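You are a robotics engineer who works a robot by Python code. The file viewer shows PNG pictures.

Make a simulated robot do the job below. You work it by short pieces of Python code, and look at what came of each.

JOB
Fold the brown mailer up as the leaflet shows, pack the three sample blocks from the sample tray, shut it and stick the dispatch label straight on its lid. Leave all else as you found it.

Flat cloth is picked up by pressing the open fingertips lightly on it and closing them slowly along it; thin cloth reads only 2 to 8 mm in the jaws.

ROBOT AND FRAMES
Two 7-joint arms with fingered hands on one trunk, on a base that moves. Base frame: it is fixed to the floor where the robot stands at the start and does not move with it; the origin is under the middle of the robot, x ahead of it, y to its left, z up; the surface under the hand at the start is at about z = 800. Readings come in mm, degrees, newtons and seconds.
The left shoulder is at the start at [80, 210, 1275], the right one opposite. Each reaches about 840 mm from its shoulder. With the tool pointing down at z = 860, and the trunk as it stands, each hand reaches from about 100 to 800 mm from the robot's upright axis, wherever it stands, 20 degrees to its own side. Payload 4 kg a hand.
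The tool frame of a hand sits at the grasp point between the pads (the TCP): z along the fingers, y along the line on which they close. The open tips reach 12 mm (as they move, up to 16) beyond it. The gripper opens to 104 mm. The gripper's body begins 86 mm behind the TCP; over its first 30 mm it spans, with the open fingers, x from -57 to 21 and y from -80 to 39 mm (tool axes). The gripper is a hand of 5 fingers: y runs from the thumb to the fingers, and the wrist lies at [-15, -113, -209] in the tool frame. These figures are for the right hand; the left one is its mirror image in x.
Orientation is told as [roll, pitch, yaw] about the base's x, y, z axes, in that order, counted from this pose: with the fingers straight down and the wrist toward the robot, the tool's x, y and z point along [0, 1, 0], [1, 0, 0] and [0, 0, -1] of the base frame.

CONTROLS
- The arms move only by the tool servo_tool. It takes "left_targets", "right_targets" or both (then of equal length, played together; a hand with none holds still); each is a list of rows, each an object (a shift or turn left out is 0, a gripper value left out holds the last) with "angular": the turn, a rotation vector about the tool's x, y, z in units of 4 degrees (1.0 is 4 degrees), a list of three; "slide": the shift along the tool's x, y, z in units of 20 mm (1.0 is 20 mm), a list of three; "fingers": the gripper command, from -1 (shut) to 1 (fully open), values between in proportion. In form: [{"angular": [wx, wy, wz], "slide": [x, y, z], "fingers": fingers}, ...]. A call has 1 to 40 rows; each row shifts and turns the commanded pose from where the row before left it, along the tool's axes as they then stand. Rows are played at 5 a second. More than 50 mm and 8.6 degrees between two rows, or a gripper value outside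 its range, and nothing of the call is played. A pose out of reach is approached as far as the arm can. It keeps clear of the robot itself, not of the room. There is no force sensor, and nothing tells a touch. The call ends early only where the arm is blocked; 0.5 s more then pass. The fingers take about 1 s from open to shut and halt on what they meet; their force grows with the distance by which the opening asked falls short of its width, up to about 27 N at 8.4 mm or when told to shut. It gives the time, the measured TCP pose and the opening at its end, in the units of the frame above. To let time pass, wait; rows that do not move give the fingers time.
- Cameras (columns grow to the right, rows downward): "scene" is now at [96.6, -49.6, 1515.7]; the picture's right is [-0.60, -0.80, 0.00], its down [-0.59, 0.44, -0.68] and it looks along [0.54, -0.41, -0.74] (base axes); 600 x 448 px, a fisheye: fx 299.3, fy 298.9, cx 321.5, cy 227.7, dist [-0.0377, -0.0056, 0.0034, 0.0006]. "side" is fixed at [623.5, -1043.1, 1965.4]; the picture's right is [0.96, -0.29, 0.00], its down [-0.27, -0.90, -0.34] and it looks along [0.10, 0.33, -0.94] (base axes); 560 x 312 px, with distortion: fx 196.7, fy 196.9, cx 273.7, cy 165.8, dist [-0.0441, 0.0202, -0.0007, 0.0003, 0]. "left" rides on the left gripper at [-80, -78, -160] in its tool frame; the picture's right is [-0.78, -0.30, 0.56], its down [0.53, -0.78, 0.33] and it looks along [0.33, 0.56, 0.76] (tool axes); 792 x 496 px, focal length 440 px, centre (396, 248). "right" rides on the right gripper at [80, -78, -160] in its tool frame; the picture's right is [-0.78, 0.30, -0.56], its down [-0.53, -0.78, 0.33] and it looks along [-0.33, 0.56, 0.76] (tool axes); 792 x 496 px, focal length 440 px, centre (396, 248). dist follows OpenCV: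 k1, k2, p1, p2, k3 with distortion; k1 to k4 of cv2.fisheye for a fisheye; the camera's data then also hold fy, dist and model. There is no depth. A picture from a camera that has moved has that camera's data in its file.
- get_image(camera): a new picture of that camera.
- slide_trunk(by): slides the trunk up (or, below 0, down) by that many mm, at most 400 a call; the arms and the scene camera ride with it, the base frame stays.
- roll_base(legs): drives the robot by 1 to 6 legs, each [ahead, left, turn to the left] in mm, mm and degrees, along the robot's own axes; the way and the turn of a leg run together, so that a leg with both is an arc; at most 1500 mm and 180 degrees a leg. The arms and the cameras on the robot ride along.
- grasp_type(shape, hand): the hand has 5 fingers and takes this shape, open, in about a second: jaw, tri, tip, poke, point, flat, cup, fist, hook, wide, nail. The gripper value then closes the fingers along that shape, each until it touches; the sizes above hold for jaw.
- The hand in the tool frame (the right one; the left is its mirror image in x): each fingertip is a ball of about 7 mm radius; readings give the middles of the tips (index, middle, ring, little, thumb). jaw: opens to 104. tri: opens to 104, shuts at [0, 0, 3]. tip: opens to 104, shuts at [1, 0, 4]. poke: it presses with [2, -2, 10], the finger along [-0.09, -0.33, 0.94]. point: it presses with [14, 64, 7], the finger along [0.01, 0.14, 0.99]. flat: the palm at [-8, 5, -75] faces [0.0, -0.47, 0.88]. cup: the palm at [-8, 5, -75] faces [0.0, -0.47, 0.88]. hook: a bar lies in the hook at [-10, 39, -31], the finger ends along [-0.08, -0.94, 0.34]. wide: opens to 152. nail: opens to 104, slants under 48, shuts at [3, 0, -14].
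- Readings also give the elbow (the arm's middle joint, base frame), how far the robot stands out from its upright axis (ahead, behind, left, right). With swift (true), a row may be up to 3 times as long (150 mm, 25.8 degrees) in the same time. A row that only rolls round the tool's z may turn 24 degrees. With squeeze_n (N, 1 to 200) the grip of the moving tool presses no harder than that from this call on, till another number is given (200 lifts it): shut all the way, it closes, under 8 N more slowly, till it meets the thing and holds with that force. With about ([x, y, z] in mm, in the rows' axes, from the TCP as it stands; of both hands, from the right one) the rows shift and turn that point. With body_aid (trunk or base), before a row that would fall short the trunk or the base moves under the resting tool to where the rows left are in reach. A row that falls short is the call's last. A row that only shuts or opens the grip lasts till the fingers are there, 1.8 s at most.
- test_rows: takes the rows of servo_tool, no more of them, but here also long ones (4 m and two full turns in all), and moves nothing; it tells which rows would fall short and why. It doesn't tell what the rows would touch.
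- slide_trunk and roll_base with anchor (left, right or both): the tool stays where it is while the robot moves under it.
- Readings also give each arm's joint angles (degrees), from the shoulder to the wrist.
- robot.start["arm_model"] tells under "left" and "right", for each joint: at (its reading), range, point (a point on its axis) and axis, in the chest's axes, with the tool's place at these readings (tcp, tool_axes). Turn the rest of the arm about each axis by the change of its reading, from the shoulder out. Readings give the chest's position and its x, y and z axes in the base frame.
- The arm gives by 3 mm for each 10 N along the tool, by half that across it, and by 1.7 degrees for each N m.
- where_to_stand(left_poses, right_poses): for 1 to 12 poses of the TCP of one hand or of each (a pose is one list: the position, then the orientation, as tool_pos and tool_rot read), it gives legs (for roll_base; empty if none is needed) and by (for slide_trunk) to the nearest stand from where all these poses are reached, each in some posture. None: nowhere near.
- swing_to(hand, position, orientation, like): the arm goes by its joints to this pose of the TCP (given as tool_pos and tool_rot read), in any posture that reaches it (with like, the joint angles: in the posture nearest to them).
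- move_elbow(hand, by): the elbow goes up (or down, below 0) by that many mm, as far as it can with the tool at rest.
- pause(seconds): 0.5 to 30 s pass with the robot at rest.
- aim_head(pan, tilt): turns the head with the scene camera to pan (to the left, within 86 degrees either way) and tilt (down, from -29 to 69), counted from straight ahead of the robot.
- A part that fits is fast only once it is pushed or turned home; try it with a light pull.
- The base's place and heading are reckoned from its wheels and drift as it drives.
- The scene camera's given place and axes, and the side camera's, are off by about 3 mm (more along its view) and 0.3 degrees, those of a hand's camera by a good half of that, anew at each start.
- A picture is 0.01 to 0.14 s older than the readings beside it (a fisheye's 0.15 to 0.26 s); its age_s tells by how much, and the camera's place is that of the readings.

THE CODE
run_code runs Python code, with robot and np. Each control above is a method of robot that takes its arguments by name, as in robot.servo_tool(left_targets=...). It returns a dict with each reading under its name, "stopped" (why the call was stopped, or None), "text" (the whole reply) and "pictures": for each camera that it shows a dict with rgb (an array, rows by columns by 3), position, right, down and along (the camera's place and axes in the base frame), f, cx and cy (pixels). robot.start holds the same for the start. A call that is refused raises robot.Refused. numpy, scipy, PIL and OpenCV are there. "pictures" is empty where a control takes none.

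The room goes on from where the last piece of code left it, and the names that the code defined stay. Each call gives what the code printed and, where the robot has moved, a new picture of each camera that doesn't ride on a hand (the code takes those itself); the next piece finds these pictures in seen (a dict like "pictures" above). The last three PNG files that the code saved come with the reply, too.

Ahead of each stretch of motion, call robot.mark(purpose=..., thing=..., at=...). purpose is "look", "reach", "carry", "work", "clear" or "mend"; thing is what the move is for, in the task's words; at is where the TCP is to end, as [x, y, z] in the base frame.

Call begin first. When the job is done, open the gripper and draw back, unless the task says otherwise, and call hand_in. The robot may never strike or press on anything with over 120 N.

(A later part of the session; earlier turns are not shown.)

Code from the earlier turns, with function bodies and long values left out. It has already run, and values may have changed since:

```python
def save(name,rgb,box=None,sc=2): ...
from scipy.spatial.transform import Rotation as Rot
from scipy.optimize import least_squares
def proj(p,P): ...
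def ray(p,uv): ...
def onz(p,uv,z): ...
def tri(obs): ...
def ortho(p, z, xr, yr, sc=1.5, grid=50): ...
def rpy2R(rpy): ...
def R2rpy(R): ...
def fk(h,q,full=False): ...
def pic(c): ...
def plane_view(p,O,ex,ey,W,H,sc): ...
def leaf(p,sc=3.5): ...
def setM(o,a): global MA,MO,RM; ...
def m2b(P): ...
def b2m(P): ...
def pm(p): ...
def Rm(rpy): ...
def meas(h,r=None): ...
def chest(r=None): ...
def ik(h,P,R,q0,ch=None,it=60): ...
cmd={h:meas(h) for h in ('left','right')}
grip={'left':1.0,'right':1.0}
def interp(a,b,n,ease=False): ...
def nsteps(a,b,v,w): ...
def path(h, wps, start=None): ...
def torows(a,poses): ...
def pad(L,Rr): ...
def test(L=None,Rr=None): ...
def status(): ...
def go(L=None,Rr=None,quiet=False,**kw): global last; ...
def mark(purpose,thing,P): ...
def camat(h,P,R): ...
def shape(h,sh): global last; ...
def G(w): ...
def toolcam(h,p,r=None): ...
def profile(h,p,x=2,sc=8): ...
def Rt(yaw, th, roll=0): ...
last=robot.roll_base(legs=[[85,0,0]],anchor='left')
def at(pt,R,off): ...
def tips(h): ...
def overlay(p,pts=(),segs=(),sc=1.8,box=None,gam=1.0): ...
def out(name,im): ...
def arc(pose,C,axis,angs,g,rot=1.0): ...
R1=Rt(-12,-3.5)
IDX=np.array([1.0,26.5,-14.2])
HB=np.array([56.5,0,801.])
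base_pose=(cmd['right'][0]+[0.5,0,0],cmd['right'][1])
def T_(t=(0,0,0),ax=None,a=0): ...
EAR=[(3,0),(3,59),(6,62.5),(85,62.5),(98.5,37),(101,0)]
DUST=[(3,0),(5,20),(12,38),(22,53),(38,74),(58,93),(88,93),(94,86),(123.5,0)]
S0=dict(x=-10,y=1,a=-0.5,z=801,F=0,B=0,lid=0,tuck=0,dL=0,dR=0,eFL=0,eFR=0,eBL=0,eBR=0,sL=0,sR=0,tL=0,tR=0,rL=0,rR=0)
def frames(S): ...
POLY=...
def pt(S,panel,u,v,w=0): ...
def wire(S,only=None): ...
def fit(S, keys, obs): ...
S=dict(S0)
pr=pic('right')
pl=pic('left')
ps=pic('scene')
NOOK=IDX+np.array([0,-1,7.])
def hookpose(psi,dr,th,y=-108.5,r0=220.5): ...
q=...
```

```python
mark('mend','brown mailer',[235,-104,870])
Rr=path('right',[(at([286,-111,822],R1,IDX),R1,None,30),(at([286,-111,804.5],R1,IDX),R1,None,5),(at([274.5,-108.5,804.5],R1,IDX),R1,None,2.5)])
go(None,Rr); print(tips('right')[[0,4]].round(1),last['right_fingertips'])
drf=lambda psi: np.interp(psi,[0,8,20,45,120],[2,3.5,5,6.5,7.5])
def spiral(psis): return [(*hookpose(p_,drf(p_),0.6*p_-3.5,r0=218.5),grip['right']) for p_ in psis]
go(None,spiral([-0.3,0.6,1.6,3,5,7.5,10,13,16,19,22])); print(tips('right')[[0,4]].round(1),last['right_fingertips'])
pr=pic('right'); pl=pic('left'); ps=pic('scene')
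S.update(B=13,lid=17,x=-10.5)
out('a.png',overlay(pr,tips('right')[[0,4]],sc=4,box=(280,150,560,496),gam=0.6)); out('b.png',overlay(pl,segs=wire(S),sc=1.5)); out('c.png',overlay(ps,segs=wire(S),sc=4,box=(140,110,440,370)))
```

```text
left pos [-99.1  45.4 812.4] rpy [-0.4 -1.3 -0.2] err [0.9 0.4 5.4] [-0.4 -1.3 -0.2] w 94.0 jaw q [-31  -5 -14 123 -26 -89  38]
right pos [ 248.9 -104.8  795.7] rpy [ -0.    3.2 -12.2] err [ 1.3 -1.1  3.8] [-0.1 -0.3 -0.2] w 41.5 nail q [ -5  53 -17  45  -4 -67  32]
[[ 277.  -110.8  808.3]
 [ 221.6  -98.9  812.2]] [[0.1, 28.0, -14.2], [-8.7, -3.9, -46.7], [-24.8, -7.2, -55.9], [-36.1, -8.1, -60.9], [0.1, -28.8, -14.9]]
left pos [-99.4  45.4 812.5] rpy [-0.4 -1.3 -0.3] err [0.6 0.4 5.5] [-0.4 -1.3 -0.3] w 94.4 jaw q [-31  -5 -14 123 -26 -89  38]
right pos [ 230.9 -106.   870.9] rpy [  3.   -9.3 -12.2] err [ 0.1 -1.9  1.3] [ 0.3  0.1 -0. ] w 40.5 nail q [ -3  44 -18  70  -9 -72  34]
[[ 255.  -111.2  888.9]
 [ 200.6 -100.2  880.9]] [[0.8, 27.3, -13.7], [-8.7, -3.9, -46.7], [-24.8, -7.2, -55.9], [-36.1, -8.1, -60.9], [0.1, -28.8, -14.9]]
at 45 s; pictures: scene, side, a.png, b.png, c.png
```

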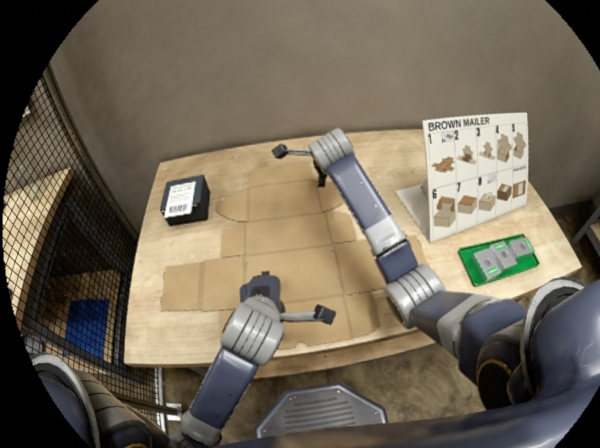

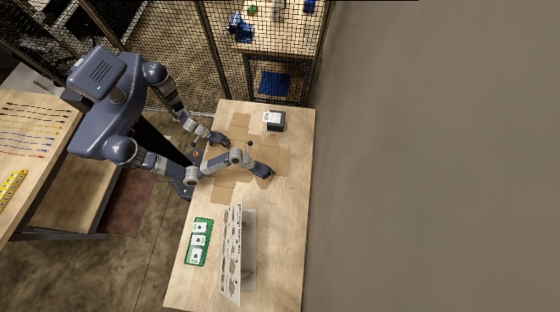

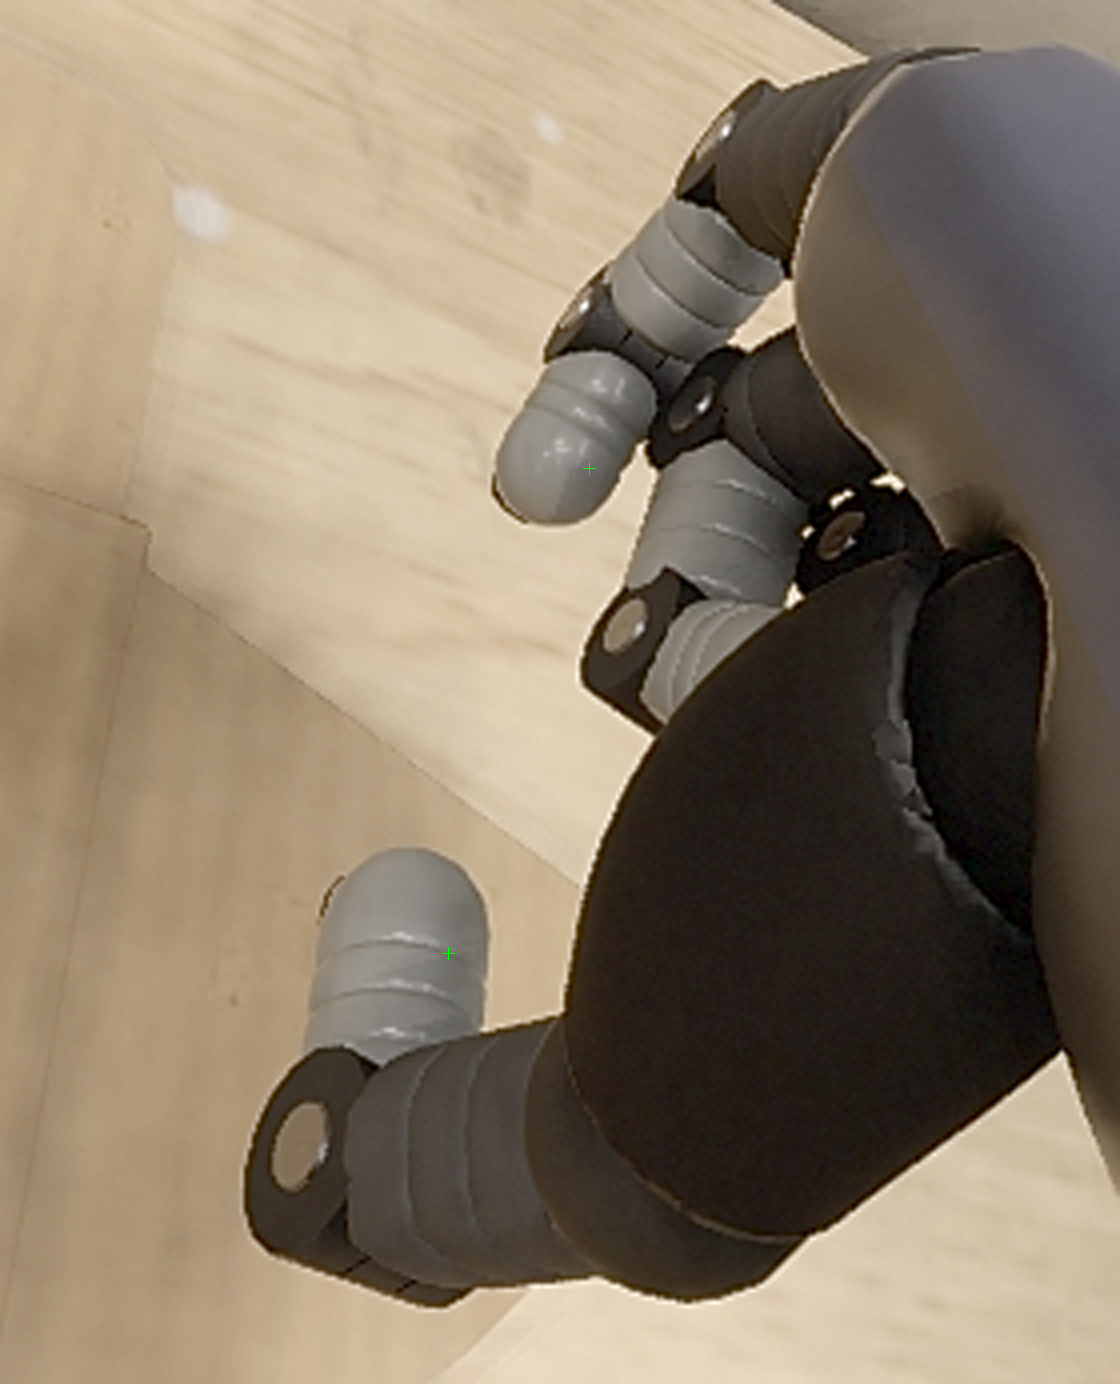

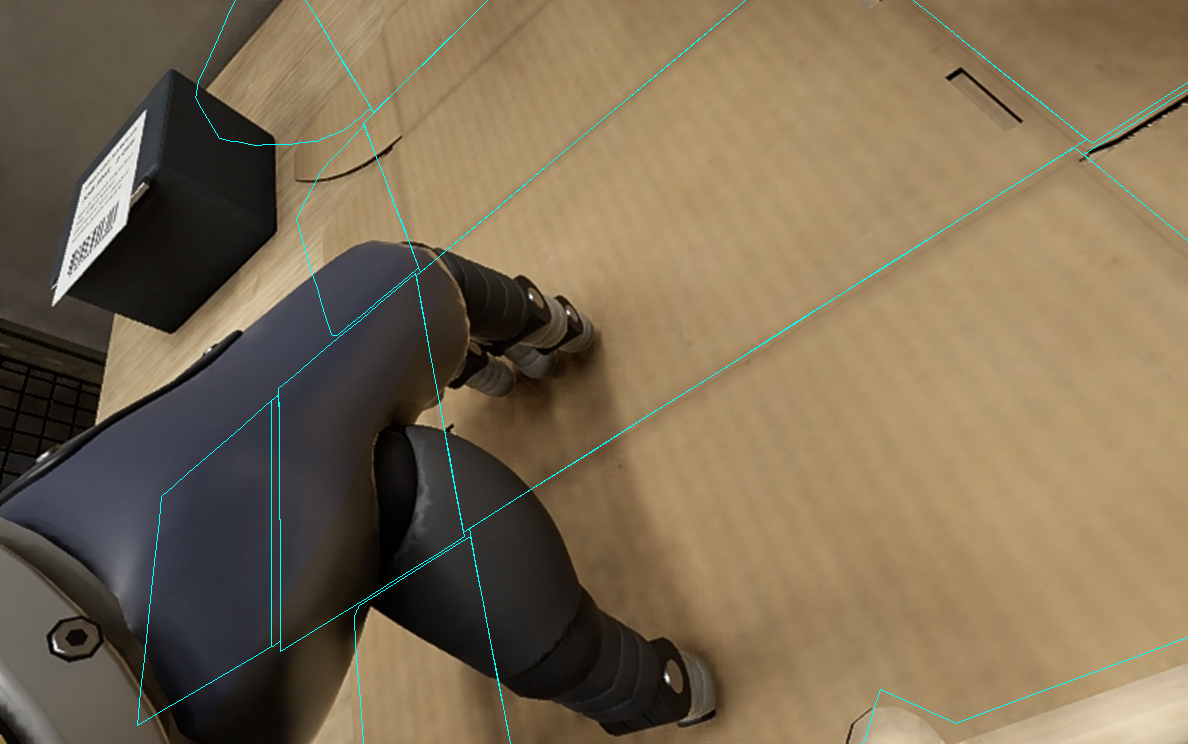

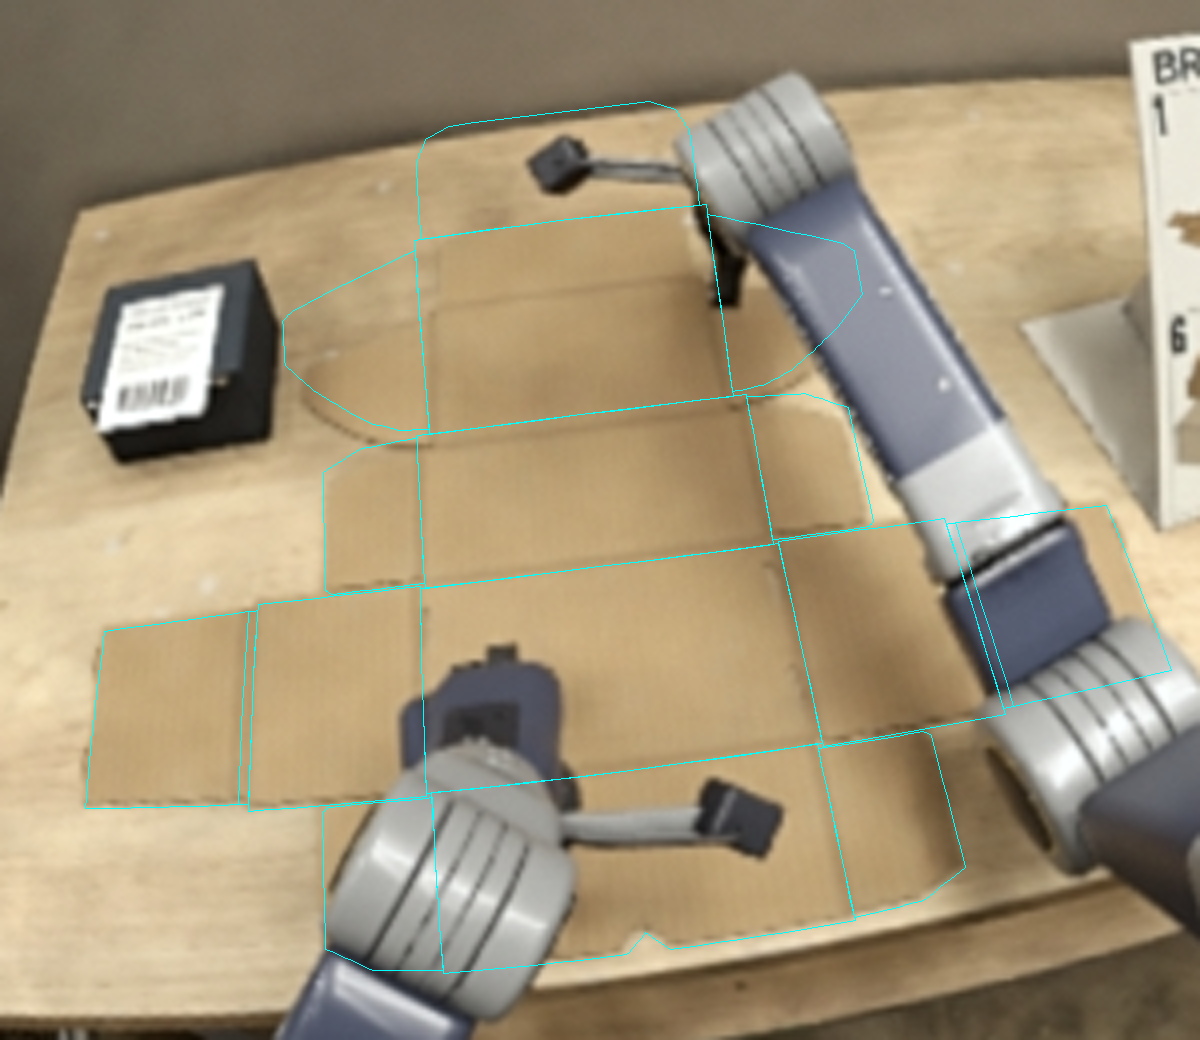

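```python
mark('mend','brown mailer',[190,-104,794])
Rr=path('right',[(at([285,-111,822],R1,IDX),R1,None,30),(at([284,-111,805.3],R1,IDX),R1,None,6),(at([279,-110,805.3],R1,IDX),R1,None,3)])
L=path('left',[(cmd['left'][0]+[0,0,4.5],None,None,1)])
go(L,Rr)
def resync(*hs):
    for h in hs or ('left','right'): cmd[h]=meas(h)
def roll(a,l=0,t=0,**kw):
    global last
    old={h:meas(h) for h in cmd}
    last=robot.roll_base(legs=[[a,l,t]],**kw)
    if last['stopped']: print('STOPPED',last['stopped'])
    for h in cmd:
        P,R=meas(h); dR=R@old[h][1].T
        if kw.get('anchor') not in (h,'both'): cmd[h]=(P+dR@(cmd[h][0]-old[h][0]),dR@cmd[h][1])
    status(); print('chest',chest()[0].round(1))
roll(-60)
pr=pic('right'); pl=pic('left'); ps=pic('scene')
S.update(B=0,lid=0,x=-70)
out('a.png',overlay(pr,segs=wire(S),sc=1.5)); out('b.png',overlay(pl,segs=wire(S),sc=1.5)); out('c.png',overlay(ps,segs=wire(S),sc=4,box=(140,110,440,370)))
```

```text
left pos [-101.8   46.3  813.3] rpy [-0.3 -0.8 -0.3] err [-1.8  1.3  1.8] [-0.3 -0.8 -0.3] w 103.8 jaw q [-31  -4 -14 124 -26 -90  37]
right pos [ 253.  -106.   794.6] rpy [  0.    3.4 -12.1] err [ 1.  -0.7  1.9] [-0.  -0.1 -0.1] w 41.3 nail q [ -5  54 -16  44  -4 -67  32]
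left pos [-159.8   44.2  813.9] rpy [-0.3 -0.8 -0.2] err [-1.8  1.3  1.8] [-0.3 -0.8 -0.3] w 103.8 jaw q [-31  -4 -14 124 -26 -90  37]
right pos [ 191.9 -105.7  794.9] rpy [ -0.1   3.5 -12.1] err [ 1.  -0.7  1.9] [-0.  -0.1 -0.1] w 41.3 nail q [ -6  54 -16  43  -4 -66  32]
chest [-502.8    1.6 1155. ]
at 48 s; pictures: scene, side, a.png, b.png, c.png
```

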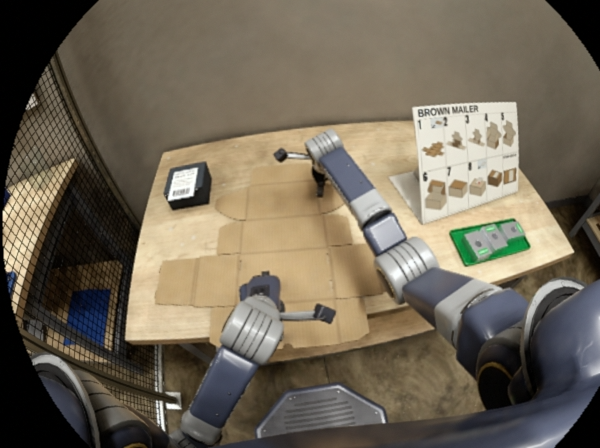

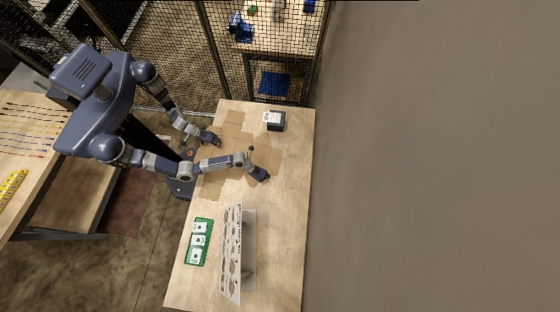

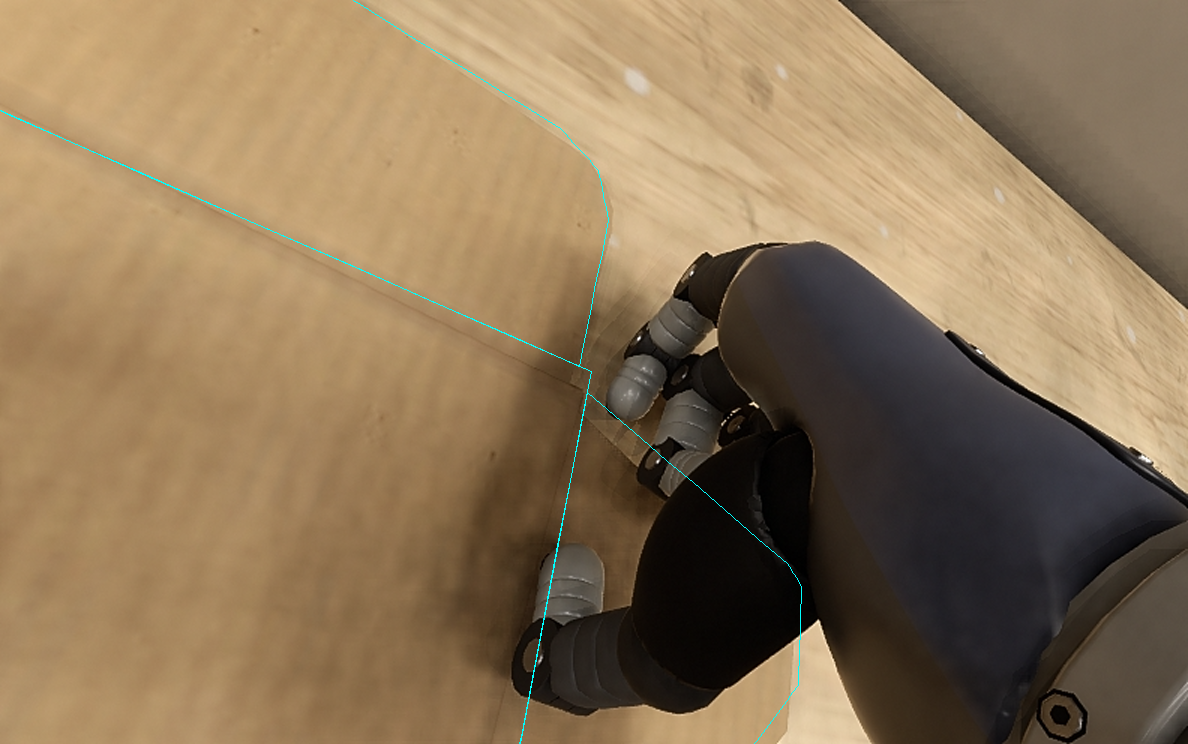

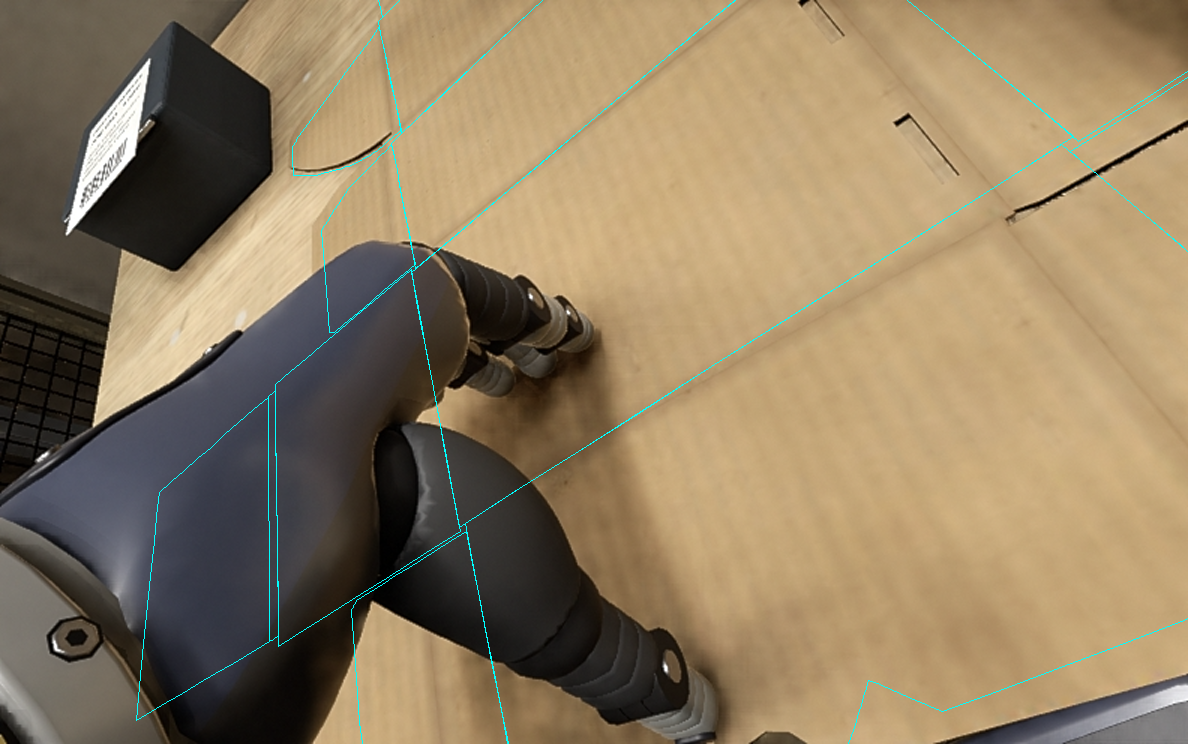

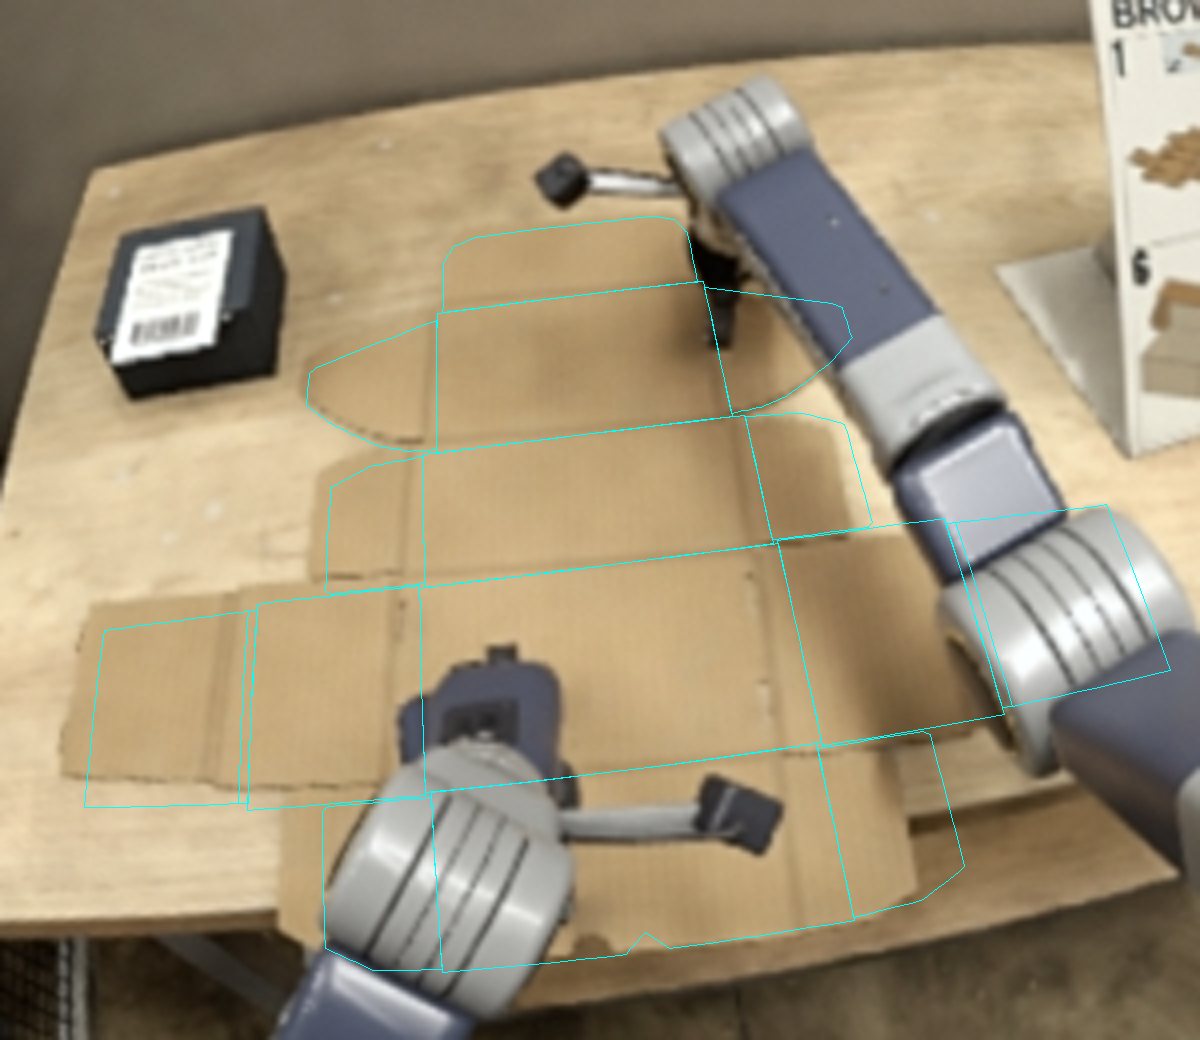

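```python
S=fit(S,['x','y','a'],[(pl,'base',(-67.5,-106),(1012/1.5,219/1.5)),(pl,'lid',(2,97),(391/1.5,134/1.5)),(pl,'base',(-21,-104.5),(908/1.5,114/1.5)),(pr,'lid',(130.5,-96.7),(583/1.5,391/1.5)),(ps,'rL',(-61,101.5),(140+63/4,110+776/4)),(ps,'rL',(61,101.5),(140+92/4,110+604/4))])
out('c.png',overlay(ps,segs=wire(S),sc=4,box=(140,110,440,370)))
out('a.png',ortho(pm(ps),800,(-300,400),(-400,450),1.6,50))
print(last['text'])
```

```text
{'x': -72.7, 'y': 18.0, 'a': -3.6} res [-3.  -2.  -0.2  2.2  1.  -1.3  0.4  2.9 -1.4  2.1 -1.   1.6]
time: 48.0
left_tool_pos: [387.9, -380.8, 813.9]
left_tool_rot: [-0.3, -0.8, -24.7]
left_grip_width: 103.8
left_shape: jaw
left_fingertips: [[-6.0, 58.2, 2.7], [11.2, 60.2, 4.3], [27.9, 59.7, -0.1], [42.7, 56.7, -19.3], [-0.3, -58.6, 2.0]]
left_joint angles: [-31.3, -4.3, -13.9, 123.5, -26.2, -89.8, 37.4]
left_elbow: [195.1, -82.5, 858.7]
right_tool_pos: [645.8, -663.0, 794.9]
right_tool_rot: [-0.1, 3.5, -36.6]
right_grip_width: 41.3
right_shape: nail
right_fingertips: [[2.1, 26.8, -13.9], [-8.7, -3.9, -46.7], [-25.2, -7.4, -55.4], [-36.1, -8.0, -62.5], [0.1, -28.8, -14.9]]
right_joint angles: [-5.5, 53.7, -16.0, 43.3, -4.0, -66.5, 31.7]
right_elbow: [261.2, -578.6, 960.0]
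trunk travel left (down, up): [-530.0, 310.0]
robot x, y, heading: [57.3, -275.6, -23.9]
stands out: [766.0, 270.0, 310.0, 280.0]
chest position: [58.2, -277.3, 1155.0]
chest axes: [[0.9133, -0.4073, -0.0014], [0.4073, 0.9133, -0.0001], [0.0013, -0.0005, 1.0]]
head pan, tilt: [-10.0, 52.0]
at 48 s; pictures: c.png, a.png
```

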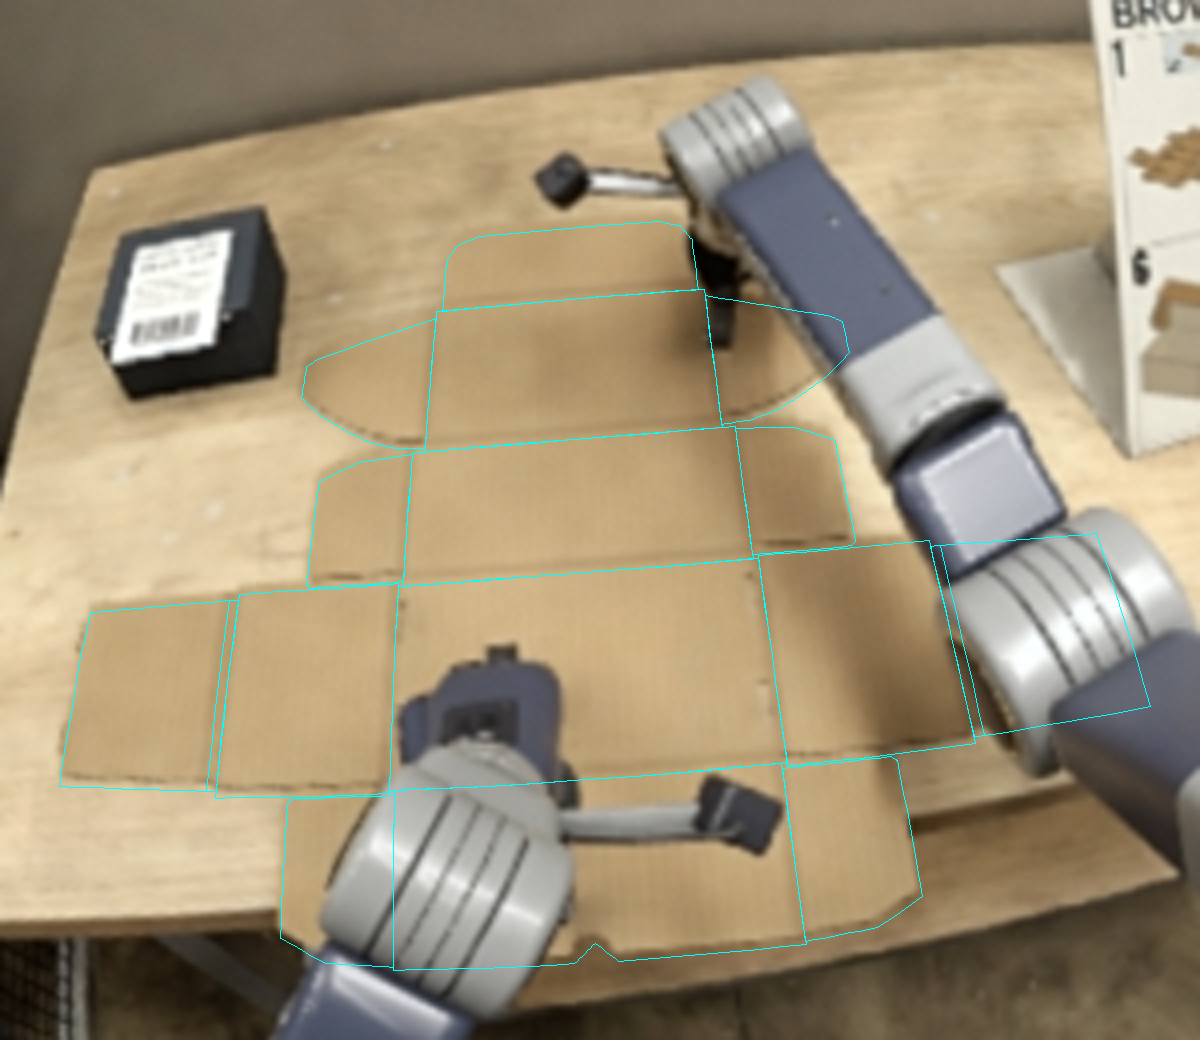

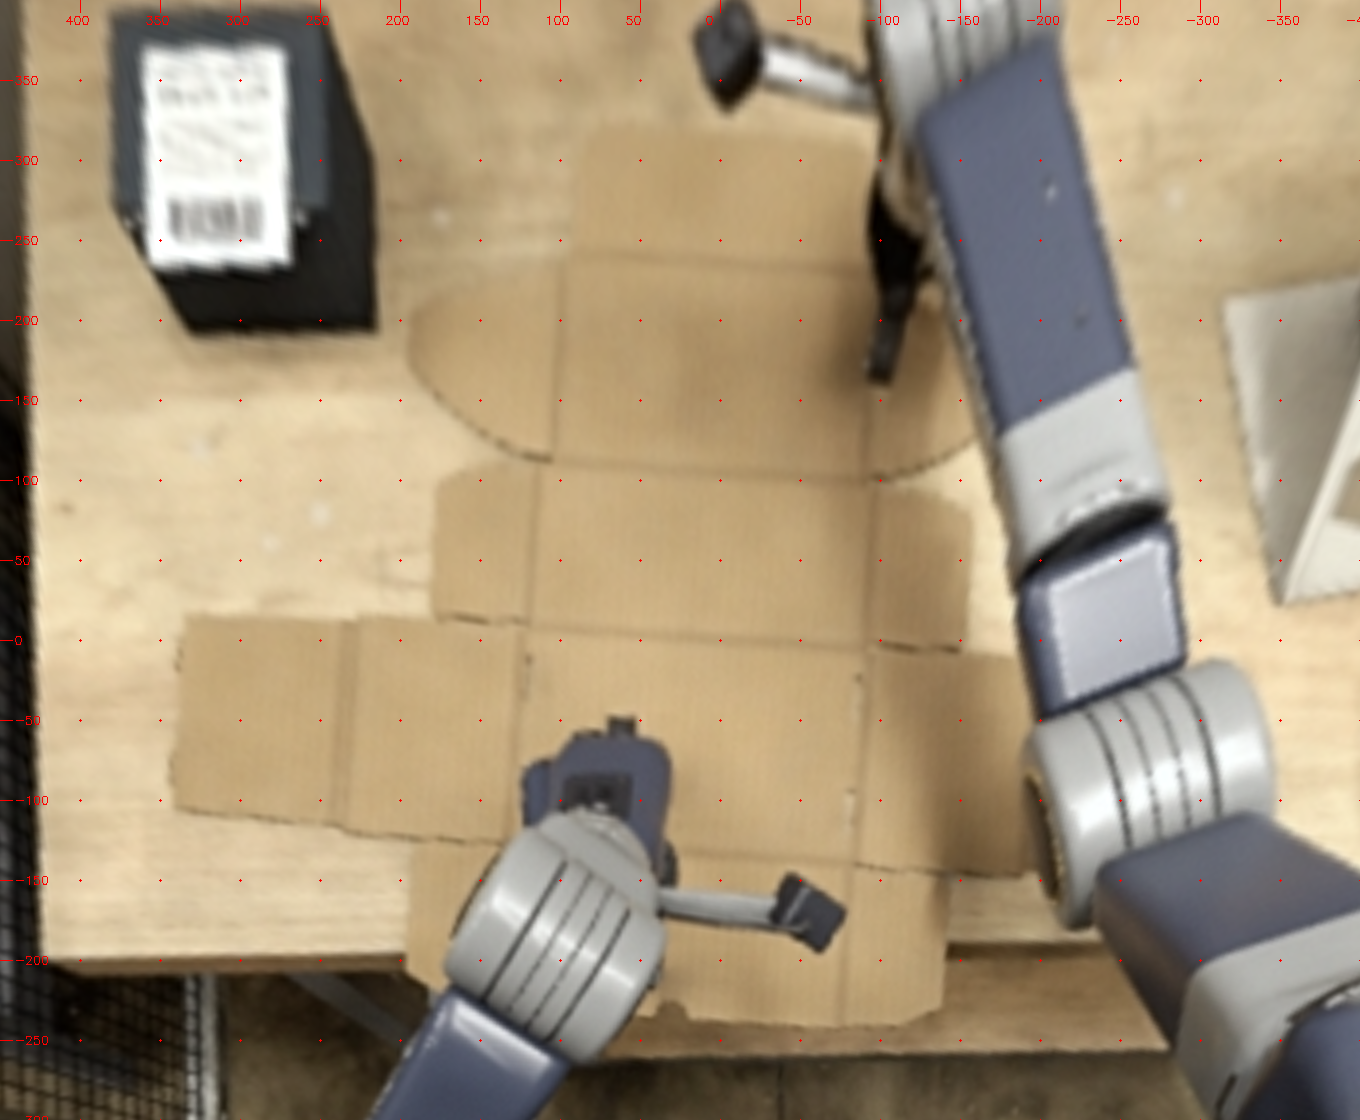

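```python
def bl(P,S_=None):   # blank frame -> M
    S_=S_ or S; return (frames(S_)['base']@np.array([P[0],P[1],P[2],1.]))[:3]
def follow(h,poses,q,ch,verbose=True):
    # poses: list of (P,R); IK along the interpolated way
    cp,cR=ch; P,R=fk(h,q); a=(cp+cR@P,cR@R,0); res=[]
    for b in poses:
        b=(np.array(b[0],float),b[1],0); worst=0
        for p_,r_,_ in interp(a,b,nsteps(a,b,40,10)):
            q,e,ea=ik(h,p_,r_,q,ch,it=25); worst=max(worst,e+3*ea)
        a=b; pts=fk(h,q,True)[2]; res.append((q.copy(),worst,cp+cR@pts[3]))
        if verbose: print(h[0],b[0].round(),q.round().astype(int),'miss',round(worst,1),'elbow',(cp+cR@pts[3]).round(),'wrist',(cp+cR@pts[5]).round())
    return res
A=S['a']
keyR=[([-290,-60,880],Rt(A+10,30)),([-215,-30,805],Rt(A,40)),([-139,-30,885],Rt(A,0)),([-75,-30,880],Rt(A,0)),([-139,-30,960],Rt(A,10))]
keyL=[([-60,134,900],Rt(-80,0)),([-50,134,812],Rt(-85,0)),([60,300,830],Rt(A-90,15)),([60,200,810],Rt(A-90,15)),([-20,200,880],Rt(A-90,15,30))]
cp,cR=chest()
for dx,dz in [(-110,130),(-110,60)]:
    ch=(cp+[dx,0,dz],cR); print(dx,dz)
    follow('right',keyR,np.array(last['right_joint angles']),ch); follow('left',keyL,np.array(last['left_joint angles']),ch)
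```

```text
-110 130
r [-290.  -60.  880.] [  9 -47 -27 112 -98 -11  81] miss 0.2 elbow [-764. -182. 1094.] wrist [-490.  -97. 1005.]
r [-215.  -30.  805.] [   4  -19  -41   78 -112  -44  114] miss 0.2 elbow [-648. -212. 1007.] wrist [-437.  -31.  892.]
r [-139.  -30.  885.] [ 21  25 -68  94  -6 -81  54] miss 0.1 elbow [-429. -266. 1010.] wrist [-253.  -38. 1094.]
r [-75. -30. 880.] [ 15  35 -63  81   1 -74  54] miss 0.0 elbow [-379. -264. 1034.] wrist [-189.  -38. 1089.]
r [-139.  -30.  960.] [ 21  26 -70 106 -13 -87  55] miss 0.0 elbow [-422. -270. 1014.] wrist [-288.  -36. 1146.]
l [-60. 134. 900.] [  1  41   6  58  33 -95 -82] miss 0.2 elbow [-357.  215. 1044.] wrist [ -65.  248. 1109.]
l [-50. 134. 812.] [  2  44   5  35  34 -82 -97] miss 0.1 elbow [-342.  220. 1056.] wrist [ -45.  248. 1021.]
l [ 60. 300. 830.] [  21   66    8    2   37  -83 -125] miss 114.7 elbow [-289.  308. 1145.] wrist [ -25.  417. 1051.]
l [ 60. 200. 810.] [  12   63   11    2   39  -77 -121] miss 107.6 elbow [-284.  268. 1133.] wrist [ -11.  336. 1025.]
l [-20. 200. 880.] [  10   37   18   51   48  -88 -128] miss 39.8 elbow [-374.  237. 1034.] wrist [-101.  364. 1033.]
-110 60
r [-290.  -60.  880.] [ -3 -46 -30 125 -69 -26  54] miss 0.3 elbow [-760. -229. 1018.] wrist [-490.  -97. 1004.]
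r [-215.  -30.  805.] [   9  -26  -43   94 -106  -38   98] miss 0.2 elbow [-680. -197.  953.] wrist [-437.  -31.  892.]
r [-139.  -30.  885.] [  99  -36 -111  101  -40  -75    5] miss 0.0 elbow [-526.  -35.  968.] wrist [-253.  -38. 1094.]
r [-75. -30. 880.] [107 -64 -90  88 -56 -53 -14] miss 1.7 elbow [-476.   58. 1084.] wrist [-191.  -37. 1089.]
r [-139.  -30.  960.] [ 88 -65 -91 111 -55 -54 -15] miss 0.0 elbow [-565.   64. 1089.] wrist [-288.  -36. 1146.]
l [-60. 134. 900.] [   1   45    4   65   35 -103  -75] miss 0.3 elbow [-339.  218.  989.] wrist [ -65.  248. 1109.]
l [-50. 134. 812.] [  2  44   3  49  35 -92 -88] miss 0.0 elbow [-342.  221.  986.] wrist [ -45.  248. 1021.]
l [ 60. 300. 830.] [  21   72    7    2   39  -89 -121] miss 92.9 elbow [-278.  314. 1101.] wrist [  -7.  427. 1035.]
l [ 60. 200. 810.] [  13   69    9    2   40  -84 -117] miss 84.8 elbow [-271.  273. 1089.] wrist [  10.  343. 1009.]
l [-20. 200. 880.] [  10   38   16   61   50  -95 -117] miss 15.2 elbow [-367.  239.  968.] wrist [-101.  364. 1033.]
at 48 s; pictures: none, as the robot has not moved
```

```python
mark('clear','brown mailer',[92,-106,895])
last=robot.slide_trunk(by=100); resync()
roll(-100); resync()
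shape('right','jaw')
ps=pic('scene'); pl=pic('left'); pr=pic('right')
out('a.png',overlay(pl,segs=wire(S),sc=1.5)); out('b.png',overlay(pr,segs=wire(S),sc=1.5)); out('c.png',overlay(ps,segs=wire(S),sc=4,box=(140,110,440,370)))
```

```text
left pos [-260.1   43.9  914.6] rpy [-0.3 -0.6 -0.3] err [0. 0. 0.] [0. 0. 0.] w 103.8 jaw q [-31  -4 -14 124 -26 -90  37]
right pos [  93.2 -108.5  894. ] rpy [ -0.2   3.7 -12.1] err [0. 0. 0.] [-0.  0.  0.] w 40.5 nail q [ -5  54 -16  43  -4 -66  32]
chest [-6.020e+02 -6.000e-01  1.255e+03]
at 53 s; pictures: scene, side, a.png, b.png, c.png
```

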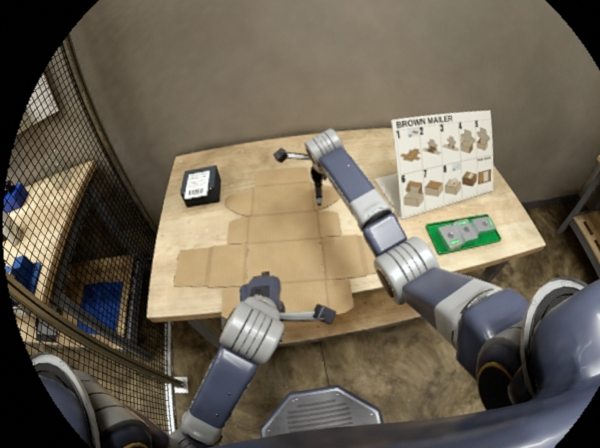

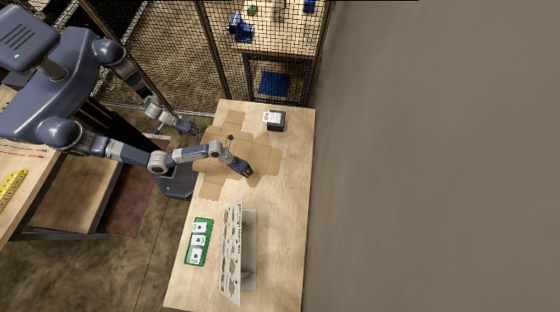

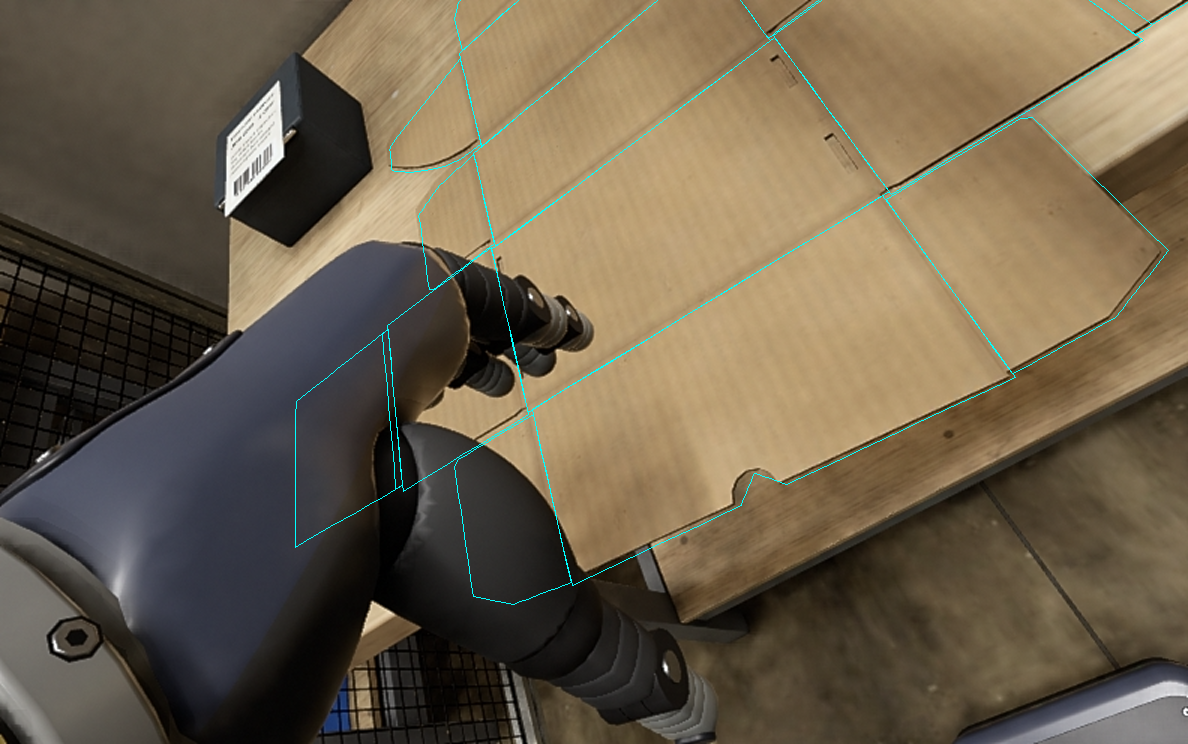

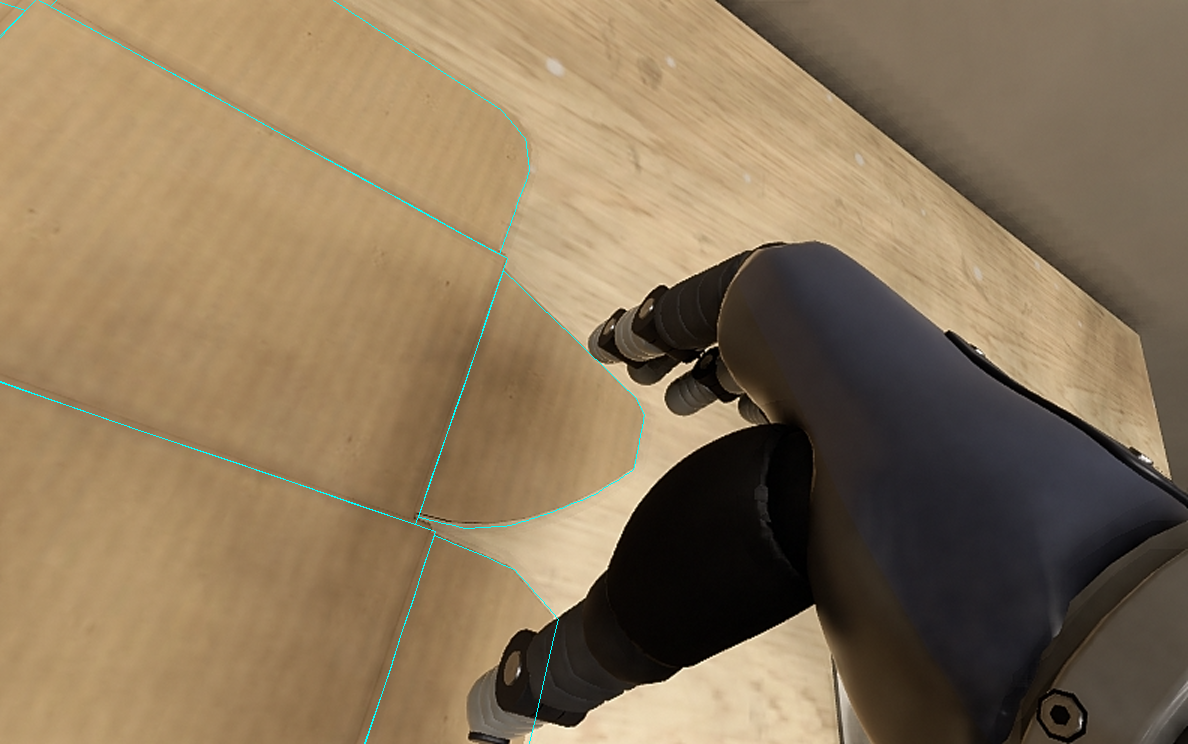

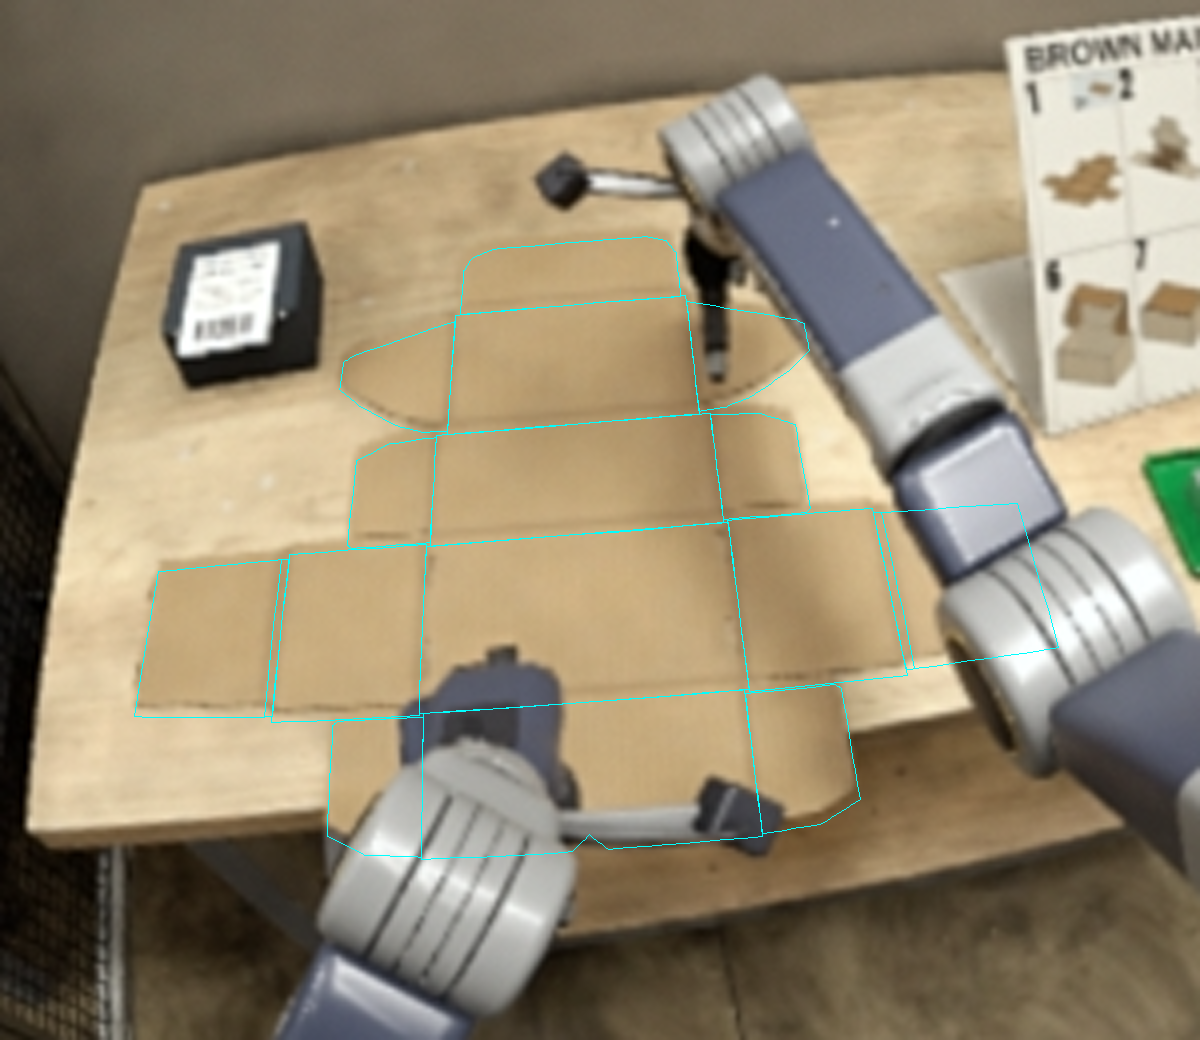

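```python
S['x']+=1.3; A=S['a']
def THB(w): return np.array([0,-(w/2+8),2.5])
def FIN(h,w,i=0): 
    sg=1 if h=='right' else -1
    return np.array([sg*[6,-11,-28][i],w/2+7,[3.3,4,0][i]])
RL=Rt(A-78,0)
Lhold=at(bl([25,62,0]),RL,FIN('left',70,1)); Lhold[2]=810.0
L=path('left',[([-120,125,890],Rt(A-55,0),G(80),40),(Lhold+[0,0,25],RL,G(70),30),(Lhold,None,None,6)])
YG=-45
def frontpose(psi,th,w,ell=20,gap=0):
    R=Rt(A,th); a=np.radians(psi); t=np.radians(th)
    u=np.array([-np.cos(a),np.sin(a)]); m=np.array([-np.sin(a),-np.cos(a)]); tv=np.array([np.sin(t),-np.cos(t)]); yv=np.array([np.cos(t),np.sin(t)])
    if 90-th-psi>0: tip=101.5*u-(9+gap)*yv+ell*tv
    else: tip=(101.5-ell)*u+(9+gap)*m
    return at(bl([-66.5+tip[0],YG,tip[1]]),R,THB(w)),R
P0_,R0_=frontpose(0,35,64,gap=9)
Rr=path('right',[([-120,-130,900],Rt(0,12),G(80),40),(P0_-60*R0_[:,2]+[0,-15,0],R0_,G(64),40),(P0_,R0_,None,15)])
print(P0_,len(L),len(Rr))
test(L,Rr)
follow('right',[(p[0],p[1]) for p in Rr[3::3]],np.array(last['right_joint angles']),chest());
```

```text
[-213.8797731   -18.04542879  799.28352082] 16 16
every row is in reach
left fingertips at the last pose, as now bent (base frame): [[488.0, -409.0, 807.0], [503.0, -415.0, 806.0], [520.0, -420.0, 810.0], [535.0, -421.0, 829.0], [526.0, -298.0, 808.0]]
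right fingertips at the last pose, as now bent (base frame): [[358.0, -431.0, 827.0], [353.0, -448.0, 828.0], [340.0, -459.0, 829.0], [323.0, -469.0, 843.0], [272.0, -392.0, 763.0]]
r [ -49. -123.  898.] [  4  19 -21  94  -9 -71  23] miss 0.1 elbow [-444. -220.  965.] wrist [-187. -129. 1092.]
r [-146. -110.  890.] [  4  -8 -23 113 -23 -55  23] miss 0.1 elbow [-584. -213.  961.] wrist [-314. -123. 1058.]
r [-223.  -51.  859.] [  4 -29 -37 106 -79 -38  71] miss 0.3 elbow [-682. -212. 1001.] wrist [-427.  -55.  982.]
r [-234.  -26.  829.] [  2 -27 -41  95 -98 -44  93] miss 0.1 elbow [-672. -219.  995.] wrist [-448.  -27.  935.]
r [-214.  -18.  799.] [  4 -21 -44  87 -97 -45  98] miss 0.1 elbow [-642. -216.  980.] wrist [-427.  -20.  906.]
at 53 s; pictures: scene, side
```

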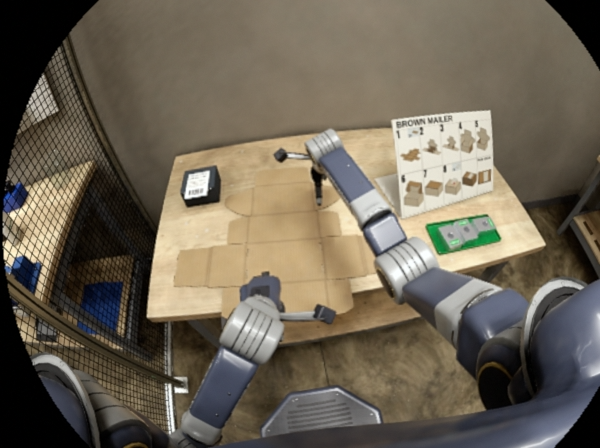

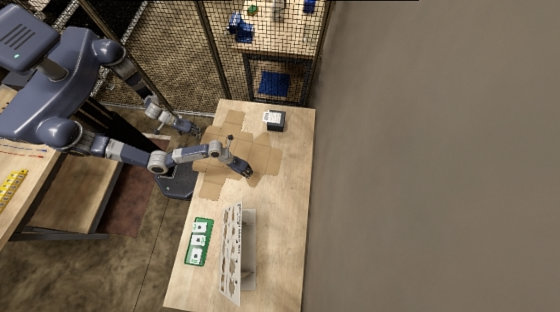

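```python
mark('reach','brown mailer',P0_)
go(L,Rr); print(tips('right').round(1)[[0,4]],tips('left').round(1)[[0,1,4]])
def views(*cs,box=(140,110,440,370),W=True):
    global pl,pr,ps,pd
    pl,pr,ps,pd=pic('left'),pic('right'),pic('scene'),pic('side')
    for n,c in zip('abc',cs or ('left','right','scene')):
        sg=wire(S) if W else ()
        if c=='scene': out(n+'.png',overlay(ps,segs=sg,sc=4,box=box))
        elif c=='side': out(n+'.png',overlay(pd,segs=sg,sc=7,box=(170,90,310,230)))
        else: out(n+'.png',overlay({'left':pl,'right':pr}[c],segs=sg,sc=1.5,gam=0.8))
views()
```

```text
left pos [-58.9 118.2 813.4] rpy [  0.2  -0.3 -81.7] err [ 0.5 -0.   3.4] [-0.3 -0.2 -0.1] w 71.3 jaw q [  0  37   4  53  34 -87 -87]
right pos [-214.9  -17.2  799. ] rpy [  0.3 -35.3  -4. ] err [-1.   0.8 -0.3] [ 0.2 -0.3 -0.2] w 66.1 jaw q [  1 -20 -43  86 -96 -47  98]
[[-180.5  -14.   818.4]
 [-245.9  -14.3  773.5]] [[-59.   75.6 810.2]
 [-42.   79.4 809.8]
 [-65.4 161.1 810.3]]
at 56 s; pictures: scene, side, a.png, b.png, c.png
```

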